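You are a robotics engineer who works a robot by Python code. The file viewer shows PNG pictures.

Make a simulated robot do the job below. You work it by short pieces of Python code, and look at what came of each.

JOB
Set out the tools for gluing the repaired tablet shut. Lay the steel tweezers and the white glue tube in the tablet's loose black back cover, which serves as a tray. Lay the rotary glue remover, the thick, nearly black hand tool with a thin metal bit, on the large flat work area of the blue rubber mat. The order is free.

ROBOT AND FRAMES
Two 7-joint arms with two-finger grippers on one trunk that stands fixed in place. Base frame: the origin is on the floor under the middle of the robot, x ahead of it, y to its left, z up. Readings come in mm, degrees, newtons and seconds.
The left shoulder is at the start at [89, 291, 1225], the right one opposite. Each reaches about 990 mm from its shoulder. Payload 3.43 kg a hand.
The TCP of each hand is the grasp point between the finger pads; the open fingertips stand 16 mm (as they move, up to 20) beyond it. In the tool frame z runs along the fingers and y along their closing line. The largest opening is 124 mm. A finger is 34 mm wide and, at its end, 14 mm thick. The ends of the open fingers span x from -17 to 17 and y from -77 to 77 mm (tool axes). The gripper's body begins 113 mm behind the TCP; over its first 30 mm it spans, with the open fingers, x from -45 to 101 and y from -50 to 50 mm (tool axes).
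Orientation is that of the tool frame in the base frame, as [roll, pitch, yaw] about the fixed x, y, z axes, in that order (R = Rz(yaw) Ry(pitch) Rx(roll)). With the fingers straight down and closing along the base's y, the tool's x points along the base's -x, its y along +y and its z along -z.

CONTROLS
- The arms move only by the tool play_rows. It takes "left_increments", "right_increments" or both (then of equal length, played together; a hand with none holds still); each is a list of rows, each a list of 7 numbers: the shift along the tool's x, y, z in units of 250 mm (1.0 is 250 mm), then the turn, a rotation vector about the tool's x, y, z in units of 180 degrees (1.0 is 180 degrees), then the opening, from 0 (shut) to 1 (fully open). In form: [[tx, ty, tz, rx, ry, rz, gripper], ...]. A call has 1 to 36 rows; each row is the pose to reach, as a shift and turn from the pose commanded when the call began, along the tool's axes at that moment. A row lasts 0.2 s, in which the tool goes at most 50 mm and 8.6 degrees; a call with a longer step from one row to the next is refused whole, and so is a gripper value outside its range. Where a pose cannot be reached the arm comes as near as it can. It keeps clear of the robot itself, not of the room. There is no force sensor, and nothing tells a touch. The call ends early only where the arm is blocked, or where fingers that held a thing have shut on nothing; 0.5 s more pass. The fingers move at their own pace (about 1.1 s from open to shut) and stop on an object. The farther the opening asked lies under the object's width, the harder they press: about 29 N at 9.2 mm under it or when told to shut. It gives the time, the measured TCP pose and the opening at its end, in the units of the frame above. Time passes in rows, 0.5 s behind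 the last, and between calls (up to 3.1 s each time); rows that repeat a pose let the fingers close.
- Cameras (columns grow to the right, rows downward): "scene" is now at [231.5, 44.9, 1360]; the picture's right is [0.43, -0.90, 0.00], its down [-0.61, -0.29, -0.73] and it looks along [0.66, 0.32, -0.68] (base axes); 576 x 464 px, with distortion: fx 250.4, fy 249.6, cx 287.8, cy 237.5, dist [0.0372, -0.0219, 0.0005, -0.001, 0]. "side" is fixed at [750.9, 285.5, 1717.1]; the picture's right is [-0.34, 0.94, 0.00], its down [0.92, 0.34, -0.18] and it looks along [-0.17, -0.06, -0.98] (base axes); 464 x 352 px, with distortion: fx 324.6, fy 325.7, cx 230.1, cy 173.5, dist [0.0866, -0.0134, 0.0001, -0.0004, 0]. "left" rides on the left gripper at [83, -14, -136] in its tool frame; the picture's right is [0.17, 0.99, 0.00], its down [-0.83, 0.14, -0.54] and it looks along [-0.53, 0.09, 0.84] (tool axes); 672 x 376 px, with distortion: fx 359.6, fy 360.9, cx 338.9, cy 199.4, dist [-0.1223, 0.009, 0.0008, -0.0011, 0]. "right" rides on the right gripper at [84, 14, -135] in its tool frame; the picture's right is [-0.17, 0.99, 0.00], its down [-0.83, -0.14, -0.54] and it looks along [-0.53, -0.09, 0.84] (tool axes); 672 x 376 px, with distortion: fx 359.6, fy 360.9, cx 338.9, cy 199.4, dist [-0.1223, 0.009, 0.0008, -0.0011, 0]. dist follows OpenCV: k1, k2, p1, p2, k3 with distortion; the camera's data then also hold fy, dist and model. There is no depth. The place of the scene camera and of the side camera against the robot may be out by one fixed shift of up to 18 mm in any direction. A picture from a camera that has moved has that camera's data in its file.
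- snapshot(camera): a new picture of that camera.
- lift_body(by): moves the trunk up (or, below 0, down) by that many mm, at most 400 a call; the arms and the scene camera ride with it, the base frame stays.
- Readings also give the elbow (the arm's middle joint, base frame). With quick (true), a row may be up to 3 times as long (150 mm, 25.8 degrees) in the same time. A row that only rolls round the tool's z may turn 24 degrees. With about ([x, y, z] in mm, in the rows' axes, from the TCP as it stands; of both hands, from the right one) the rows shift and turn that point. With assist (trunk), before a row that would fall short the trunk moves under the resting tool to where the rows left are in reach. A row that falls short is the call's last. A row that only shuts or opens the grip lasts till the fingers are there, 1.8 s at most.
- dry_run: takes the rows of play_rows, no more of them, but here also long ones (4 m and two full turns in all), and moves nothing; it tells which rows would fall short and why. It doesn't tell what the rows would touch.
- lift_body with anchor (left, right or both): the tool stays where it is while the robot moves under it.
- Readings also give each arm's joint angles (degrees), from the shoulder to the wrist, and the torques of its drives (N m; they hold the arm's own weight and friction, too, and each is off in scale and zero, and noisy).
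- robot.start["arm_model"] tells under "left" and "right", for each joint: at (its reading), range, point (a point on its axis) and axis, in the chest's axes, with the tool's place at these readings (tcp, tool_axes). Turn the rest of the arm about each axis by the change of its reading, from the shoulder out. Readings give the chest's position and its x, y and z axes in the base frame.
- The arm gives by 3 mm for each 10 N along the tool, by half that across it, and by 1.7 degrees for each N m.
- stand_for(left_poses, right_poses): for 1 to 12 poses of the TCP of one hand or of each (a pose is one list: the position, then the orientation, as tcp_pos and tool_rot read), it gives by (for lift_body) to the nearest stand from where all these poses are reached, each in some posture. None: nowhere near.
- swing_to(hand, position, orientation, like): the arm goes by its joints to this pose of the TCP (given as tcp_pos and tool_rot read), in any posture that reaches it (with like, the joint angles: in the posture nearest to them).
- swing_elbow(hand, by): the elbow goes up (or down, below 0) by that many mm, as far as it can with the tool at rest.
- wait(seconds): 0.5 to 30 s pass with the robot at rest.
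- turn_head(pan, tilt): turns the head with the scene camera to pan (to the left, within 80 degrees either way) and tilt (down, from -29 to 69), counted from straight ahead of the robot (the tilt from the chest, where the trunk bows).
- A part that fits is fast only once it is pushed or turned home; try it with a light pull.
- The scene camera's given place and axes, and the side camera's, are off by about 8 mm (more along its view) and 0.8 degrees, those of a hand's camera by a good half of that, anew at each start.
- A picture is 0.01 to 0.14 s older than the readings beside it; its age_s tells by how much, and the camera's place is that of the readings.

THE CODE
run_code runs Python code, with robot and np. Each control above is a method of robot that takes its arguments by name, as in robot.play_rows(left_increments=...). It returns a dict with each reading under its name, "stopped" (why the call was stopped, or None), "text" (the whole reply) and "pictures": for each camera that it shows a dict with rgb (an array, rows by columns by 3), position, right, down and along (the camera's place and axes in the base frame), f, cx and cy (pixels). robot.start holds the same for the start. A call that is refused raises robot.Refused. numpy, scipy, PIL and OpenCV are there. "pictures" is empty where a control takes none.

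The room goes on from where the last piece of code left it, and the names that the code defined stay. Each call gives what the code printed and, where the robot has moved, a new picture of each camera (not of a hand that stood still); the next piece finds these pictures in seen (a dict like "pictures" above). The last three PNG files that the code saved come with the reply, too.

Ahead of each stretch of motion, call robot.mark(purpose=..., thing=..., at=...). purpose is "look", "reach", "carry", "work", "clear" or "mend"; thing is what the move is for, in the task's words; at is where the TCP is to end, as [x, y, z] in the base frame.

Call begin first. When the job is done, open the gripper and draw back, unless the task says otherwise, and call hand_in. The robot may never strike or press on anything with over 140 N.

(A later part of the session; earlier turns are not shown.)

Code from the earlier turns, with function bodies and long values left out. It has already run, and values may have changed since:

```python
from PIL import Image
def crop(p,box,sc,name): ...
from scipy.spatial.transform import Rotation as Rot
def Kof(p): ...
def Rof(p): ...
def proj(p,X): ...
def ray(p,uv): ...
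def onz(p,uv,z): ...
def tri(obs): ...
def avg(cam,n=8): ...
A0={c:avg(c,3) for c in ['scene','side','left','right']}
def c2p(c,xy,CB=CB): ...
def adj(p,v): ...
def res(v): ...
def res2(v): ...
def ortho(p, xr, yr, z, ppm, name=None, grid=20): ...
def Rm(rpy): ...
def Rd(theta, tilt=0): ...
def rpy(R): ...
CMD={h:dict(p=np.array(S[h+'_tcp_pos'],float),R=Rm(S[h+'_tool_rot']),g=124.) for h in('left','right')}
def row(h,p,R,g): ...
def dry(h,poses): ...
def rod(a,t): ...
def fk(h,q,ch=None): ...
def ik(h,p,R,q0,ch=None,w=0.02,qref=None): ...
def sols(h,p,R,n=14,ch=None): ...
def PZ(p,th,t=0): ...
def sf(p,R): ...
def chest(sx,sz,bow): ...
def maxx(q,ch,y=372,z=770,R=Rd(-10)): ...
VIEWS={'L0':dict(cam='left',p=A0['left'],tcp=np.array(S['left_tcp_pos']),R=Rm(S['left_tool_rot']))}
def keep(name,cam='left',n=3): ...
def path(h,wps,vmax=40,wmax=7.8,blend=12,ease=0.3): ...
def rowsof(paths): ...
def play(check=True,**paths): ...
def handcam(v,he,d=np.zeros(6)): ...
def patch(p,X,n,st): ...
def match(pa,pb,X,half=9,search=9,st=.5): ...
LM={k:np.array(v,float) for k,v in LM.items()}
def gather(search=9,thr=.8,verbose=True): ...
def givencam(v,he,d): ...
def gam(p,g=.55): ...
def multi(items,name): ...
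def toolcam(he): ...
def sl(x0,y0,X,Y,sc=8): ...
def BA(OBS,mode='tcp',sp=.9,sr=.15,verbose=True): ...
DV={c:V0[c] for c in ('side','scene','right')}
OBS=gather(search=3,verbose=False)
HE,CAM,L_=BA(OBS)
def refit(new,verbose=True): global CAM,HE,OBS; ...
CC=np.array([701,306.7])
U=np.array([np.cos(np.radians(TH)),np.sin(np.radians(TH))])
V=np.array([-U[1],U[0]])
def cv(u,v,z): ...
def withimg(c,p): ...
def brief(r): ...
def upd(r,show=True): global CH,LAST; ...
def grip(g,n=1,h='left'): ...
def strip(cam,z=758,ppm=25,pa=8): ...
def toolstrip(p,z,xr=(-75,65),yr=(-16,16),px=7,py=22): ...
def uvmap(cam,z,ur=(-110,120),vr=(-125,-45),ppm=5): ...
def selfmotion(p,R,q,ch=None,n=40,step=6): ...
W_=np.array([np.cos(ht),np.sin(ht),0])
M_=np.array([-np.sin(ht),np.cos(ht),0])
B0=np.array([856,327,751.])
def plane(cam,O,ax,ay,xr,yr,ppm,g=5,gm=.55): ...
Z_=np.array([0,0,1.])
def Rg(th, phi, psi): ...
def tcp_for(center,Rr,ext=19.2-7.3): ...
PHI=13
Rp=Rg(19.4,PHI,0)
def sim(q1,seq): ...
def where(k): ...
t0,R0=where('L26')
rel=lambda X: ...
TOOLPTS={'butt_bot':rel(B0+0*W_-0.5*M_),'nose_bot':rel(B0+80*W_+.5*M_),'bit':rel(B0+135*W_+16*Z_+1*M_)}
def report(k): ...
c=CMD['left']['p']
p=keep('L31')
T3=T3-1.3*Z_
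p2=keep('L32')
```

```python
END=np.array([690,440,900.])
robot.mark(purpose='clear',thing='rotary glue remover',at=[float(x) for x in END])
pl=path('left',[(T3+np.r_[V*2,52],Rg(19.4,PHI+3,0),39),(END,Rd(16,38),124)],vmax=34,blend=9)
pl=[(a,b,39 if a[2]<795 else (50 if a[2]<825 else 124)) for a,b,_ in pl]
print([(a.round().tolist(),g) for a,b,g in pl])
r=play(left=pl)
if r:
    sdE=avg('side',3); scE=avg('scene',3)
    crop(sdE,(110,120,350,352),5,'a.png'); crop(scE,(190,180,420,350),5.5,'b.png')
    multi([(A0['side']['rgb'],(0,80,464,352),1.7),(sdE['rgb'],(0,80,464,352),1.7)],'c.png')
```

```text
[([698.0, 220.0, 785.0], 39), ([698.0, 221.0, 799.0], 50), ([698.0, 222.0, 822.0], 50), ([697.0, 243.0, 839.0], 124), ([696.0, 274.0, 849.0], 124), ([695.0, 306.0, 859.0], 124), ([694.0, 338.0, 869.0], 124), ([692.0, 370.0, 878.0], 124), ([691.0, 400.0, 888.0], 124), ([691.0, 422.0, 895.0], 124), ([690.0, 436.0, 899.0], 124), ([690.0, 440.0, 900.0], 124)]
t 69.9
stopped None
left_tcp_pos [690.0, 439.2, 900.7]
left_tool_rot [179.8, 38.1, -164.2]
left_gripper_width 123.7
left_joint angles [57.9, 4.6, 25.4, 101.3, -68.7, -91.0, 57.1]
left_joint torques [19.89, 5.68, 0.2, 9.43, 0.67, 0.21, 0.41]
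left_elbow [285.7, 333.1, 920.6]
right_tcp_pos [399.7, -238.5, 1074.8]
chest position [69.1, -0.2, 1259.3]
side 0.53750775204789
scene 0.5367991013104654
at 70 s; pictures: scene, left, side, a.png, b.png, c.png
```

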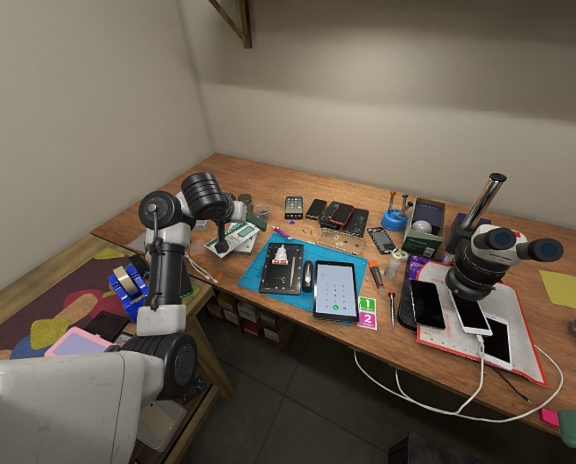

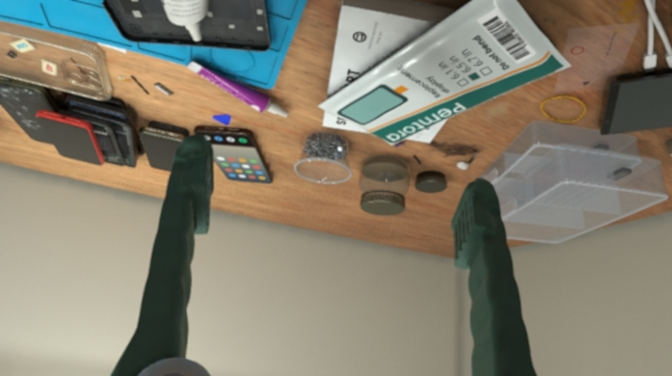

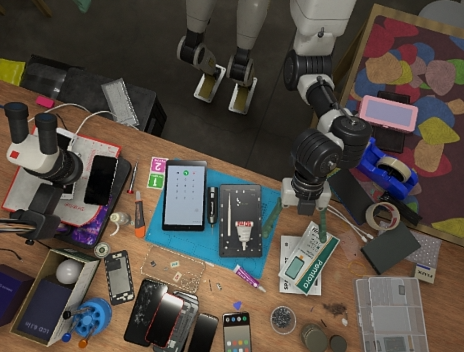

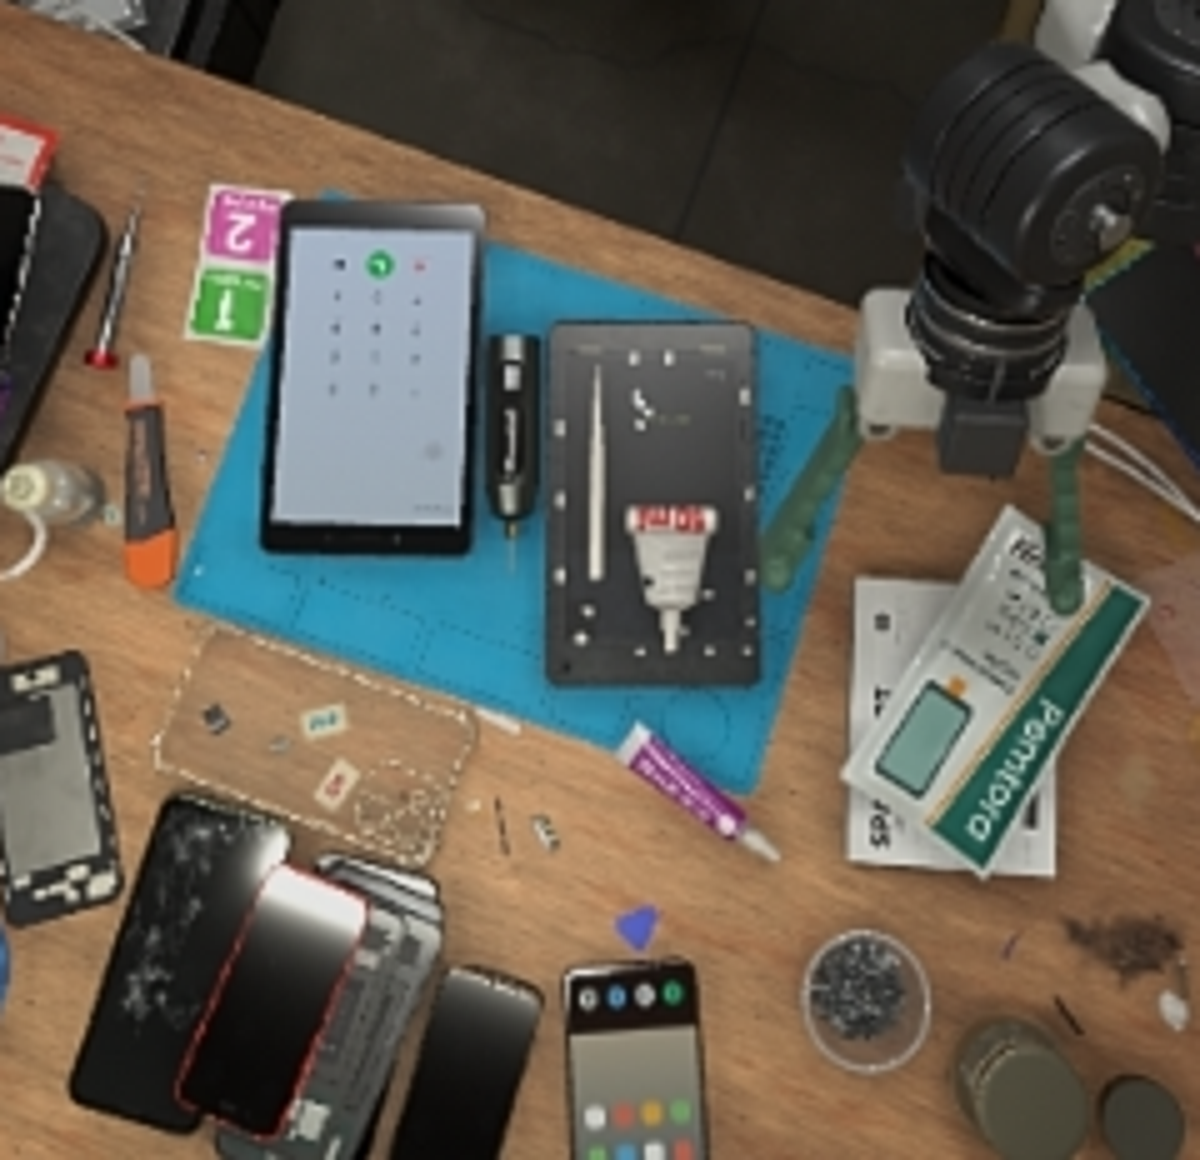

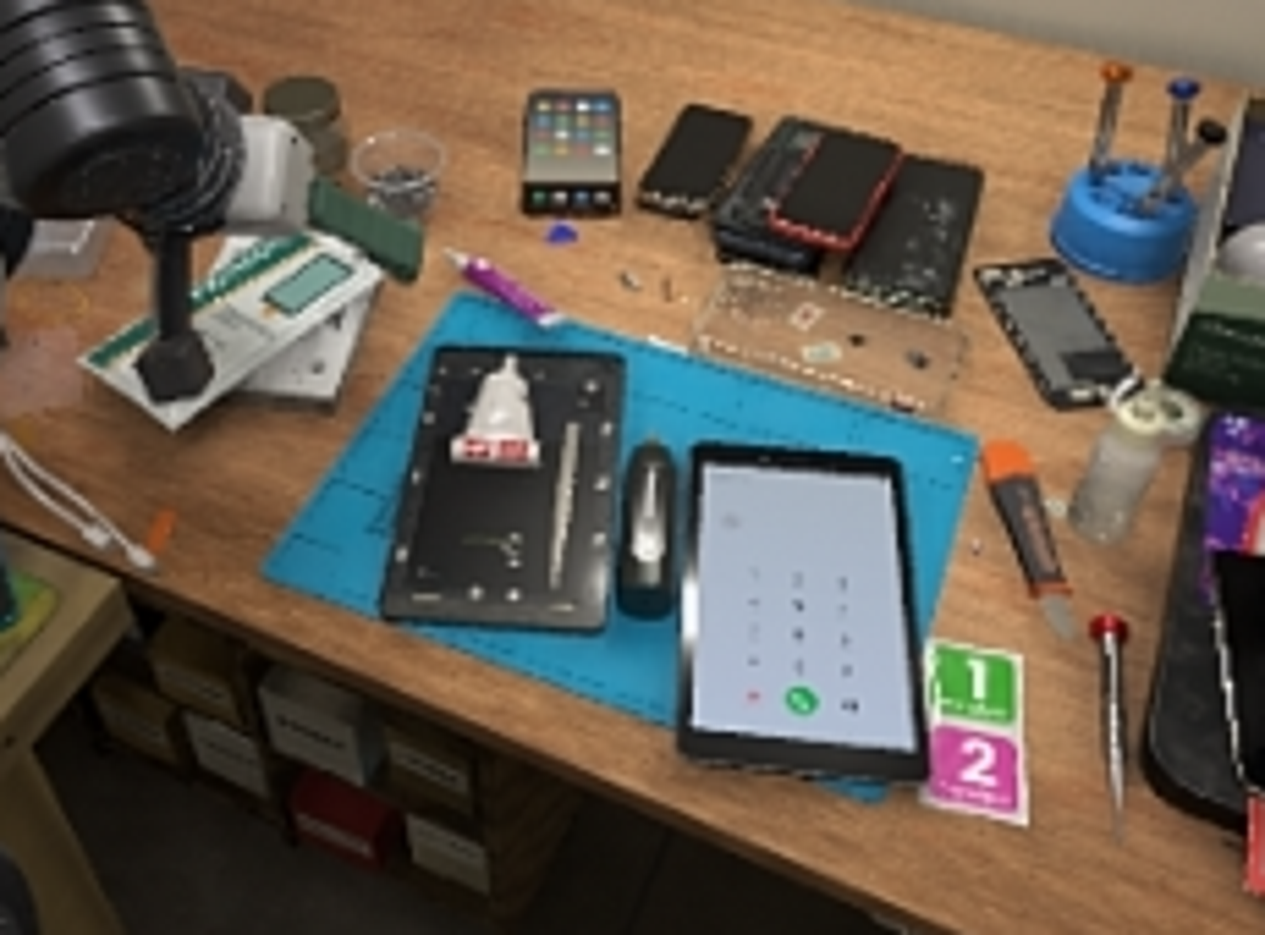

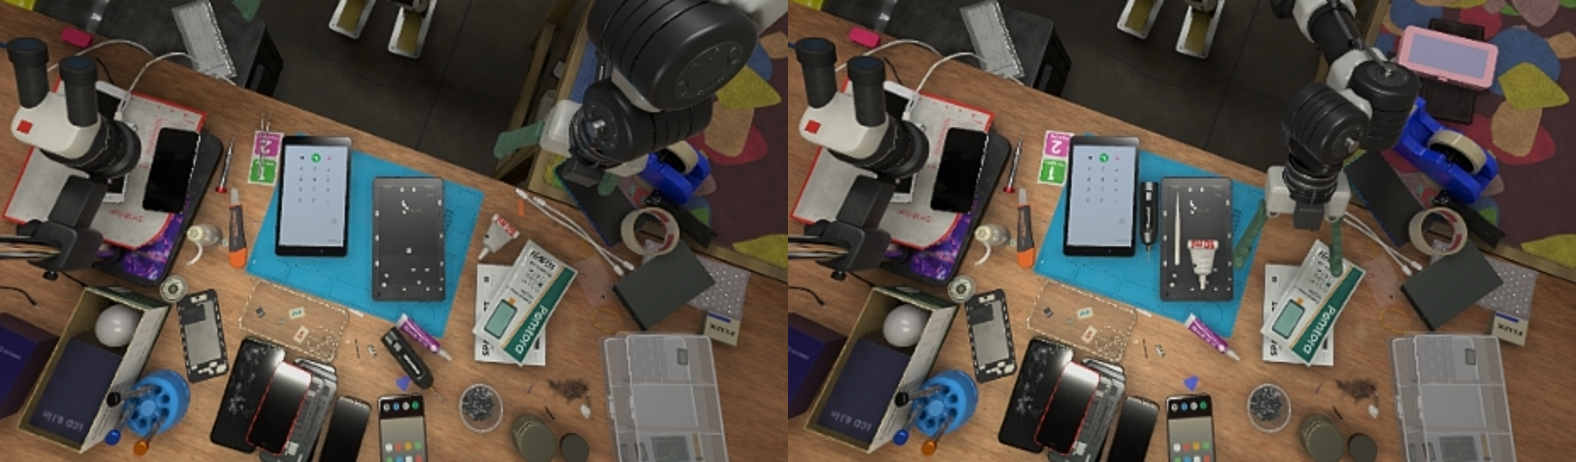

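Request:
hand_in()

```text
Handed in.
```

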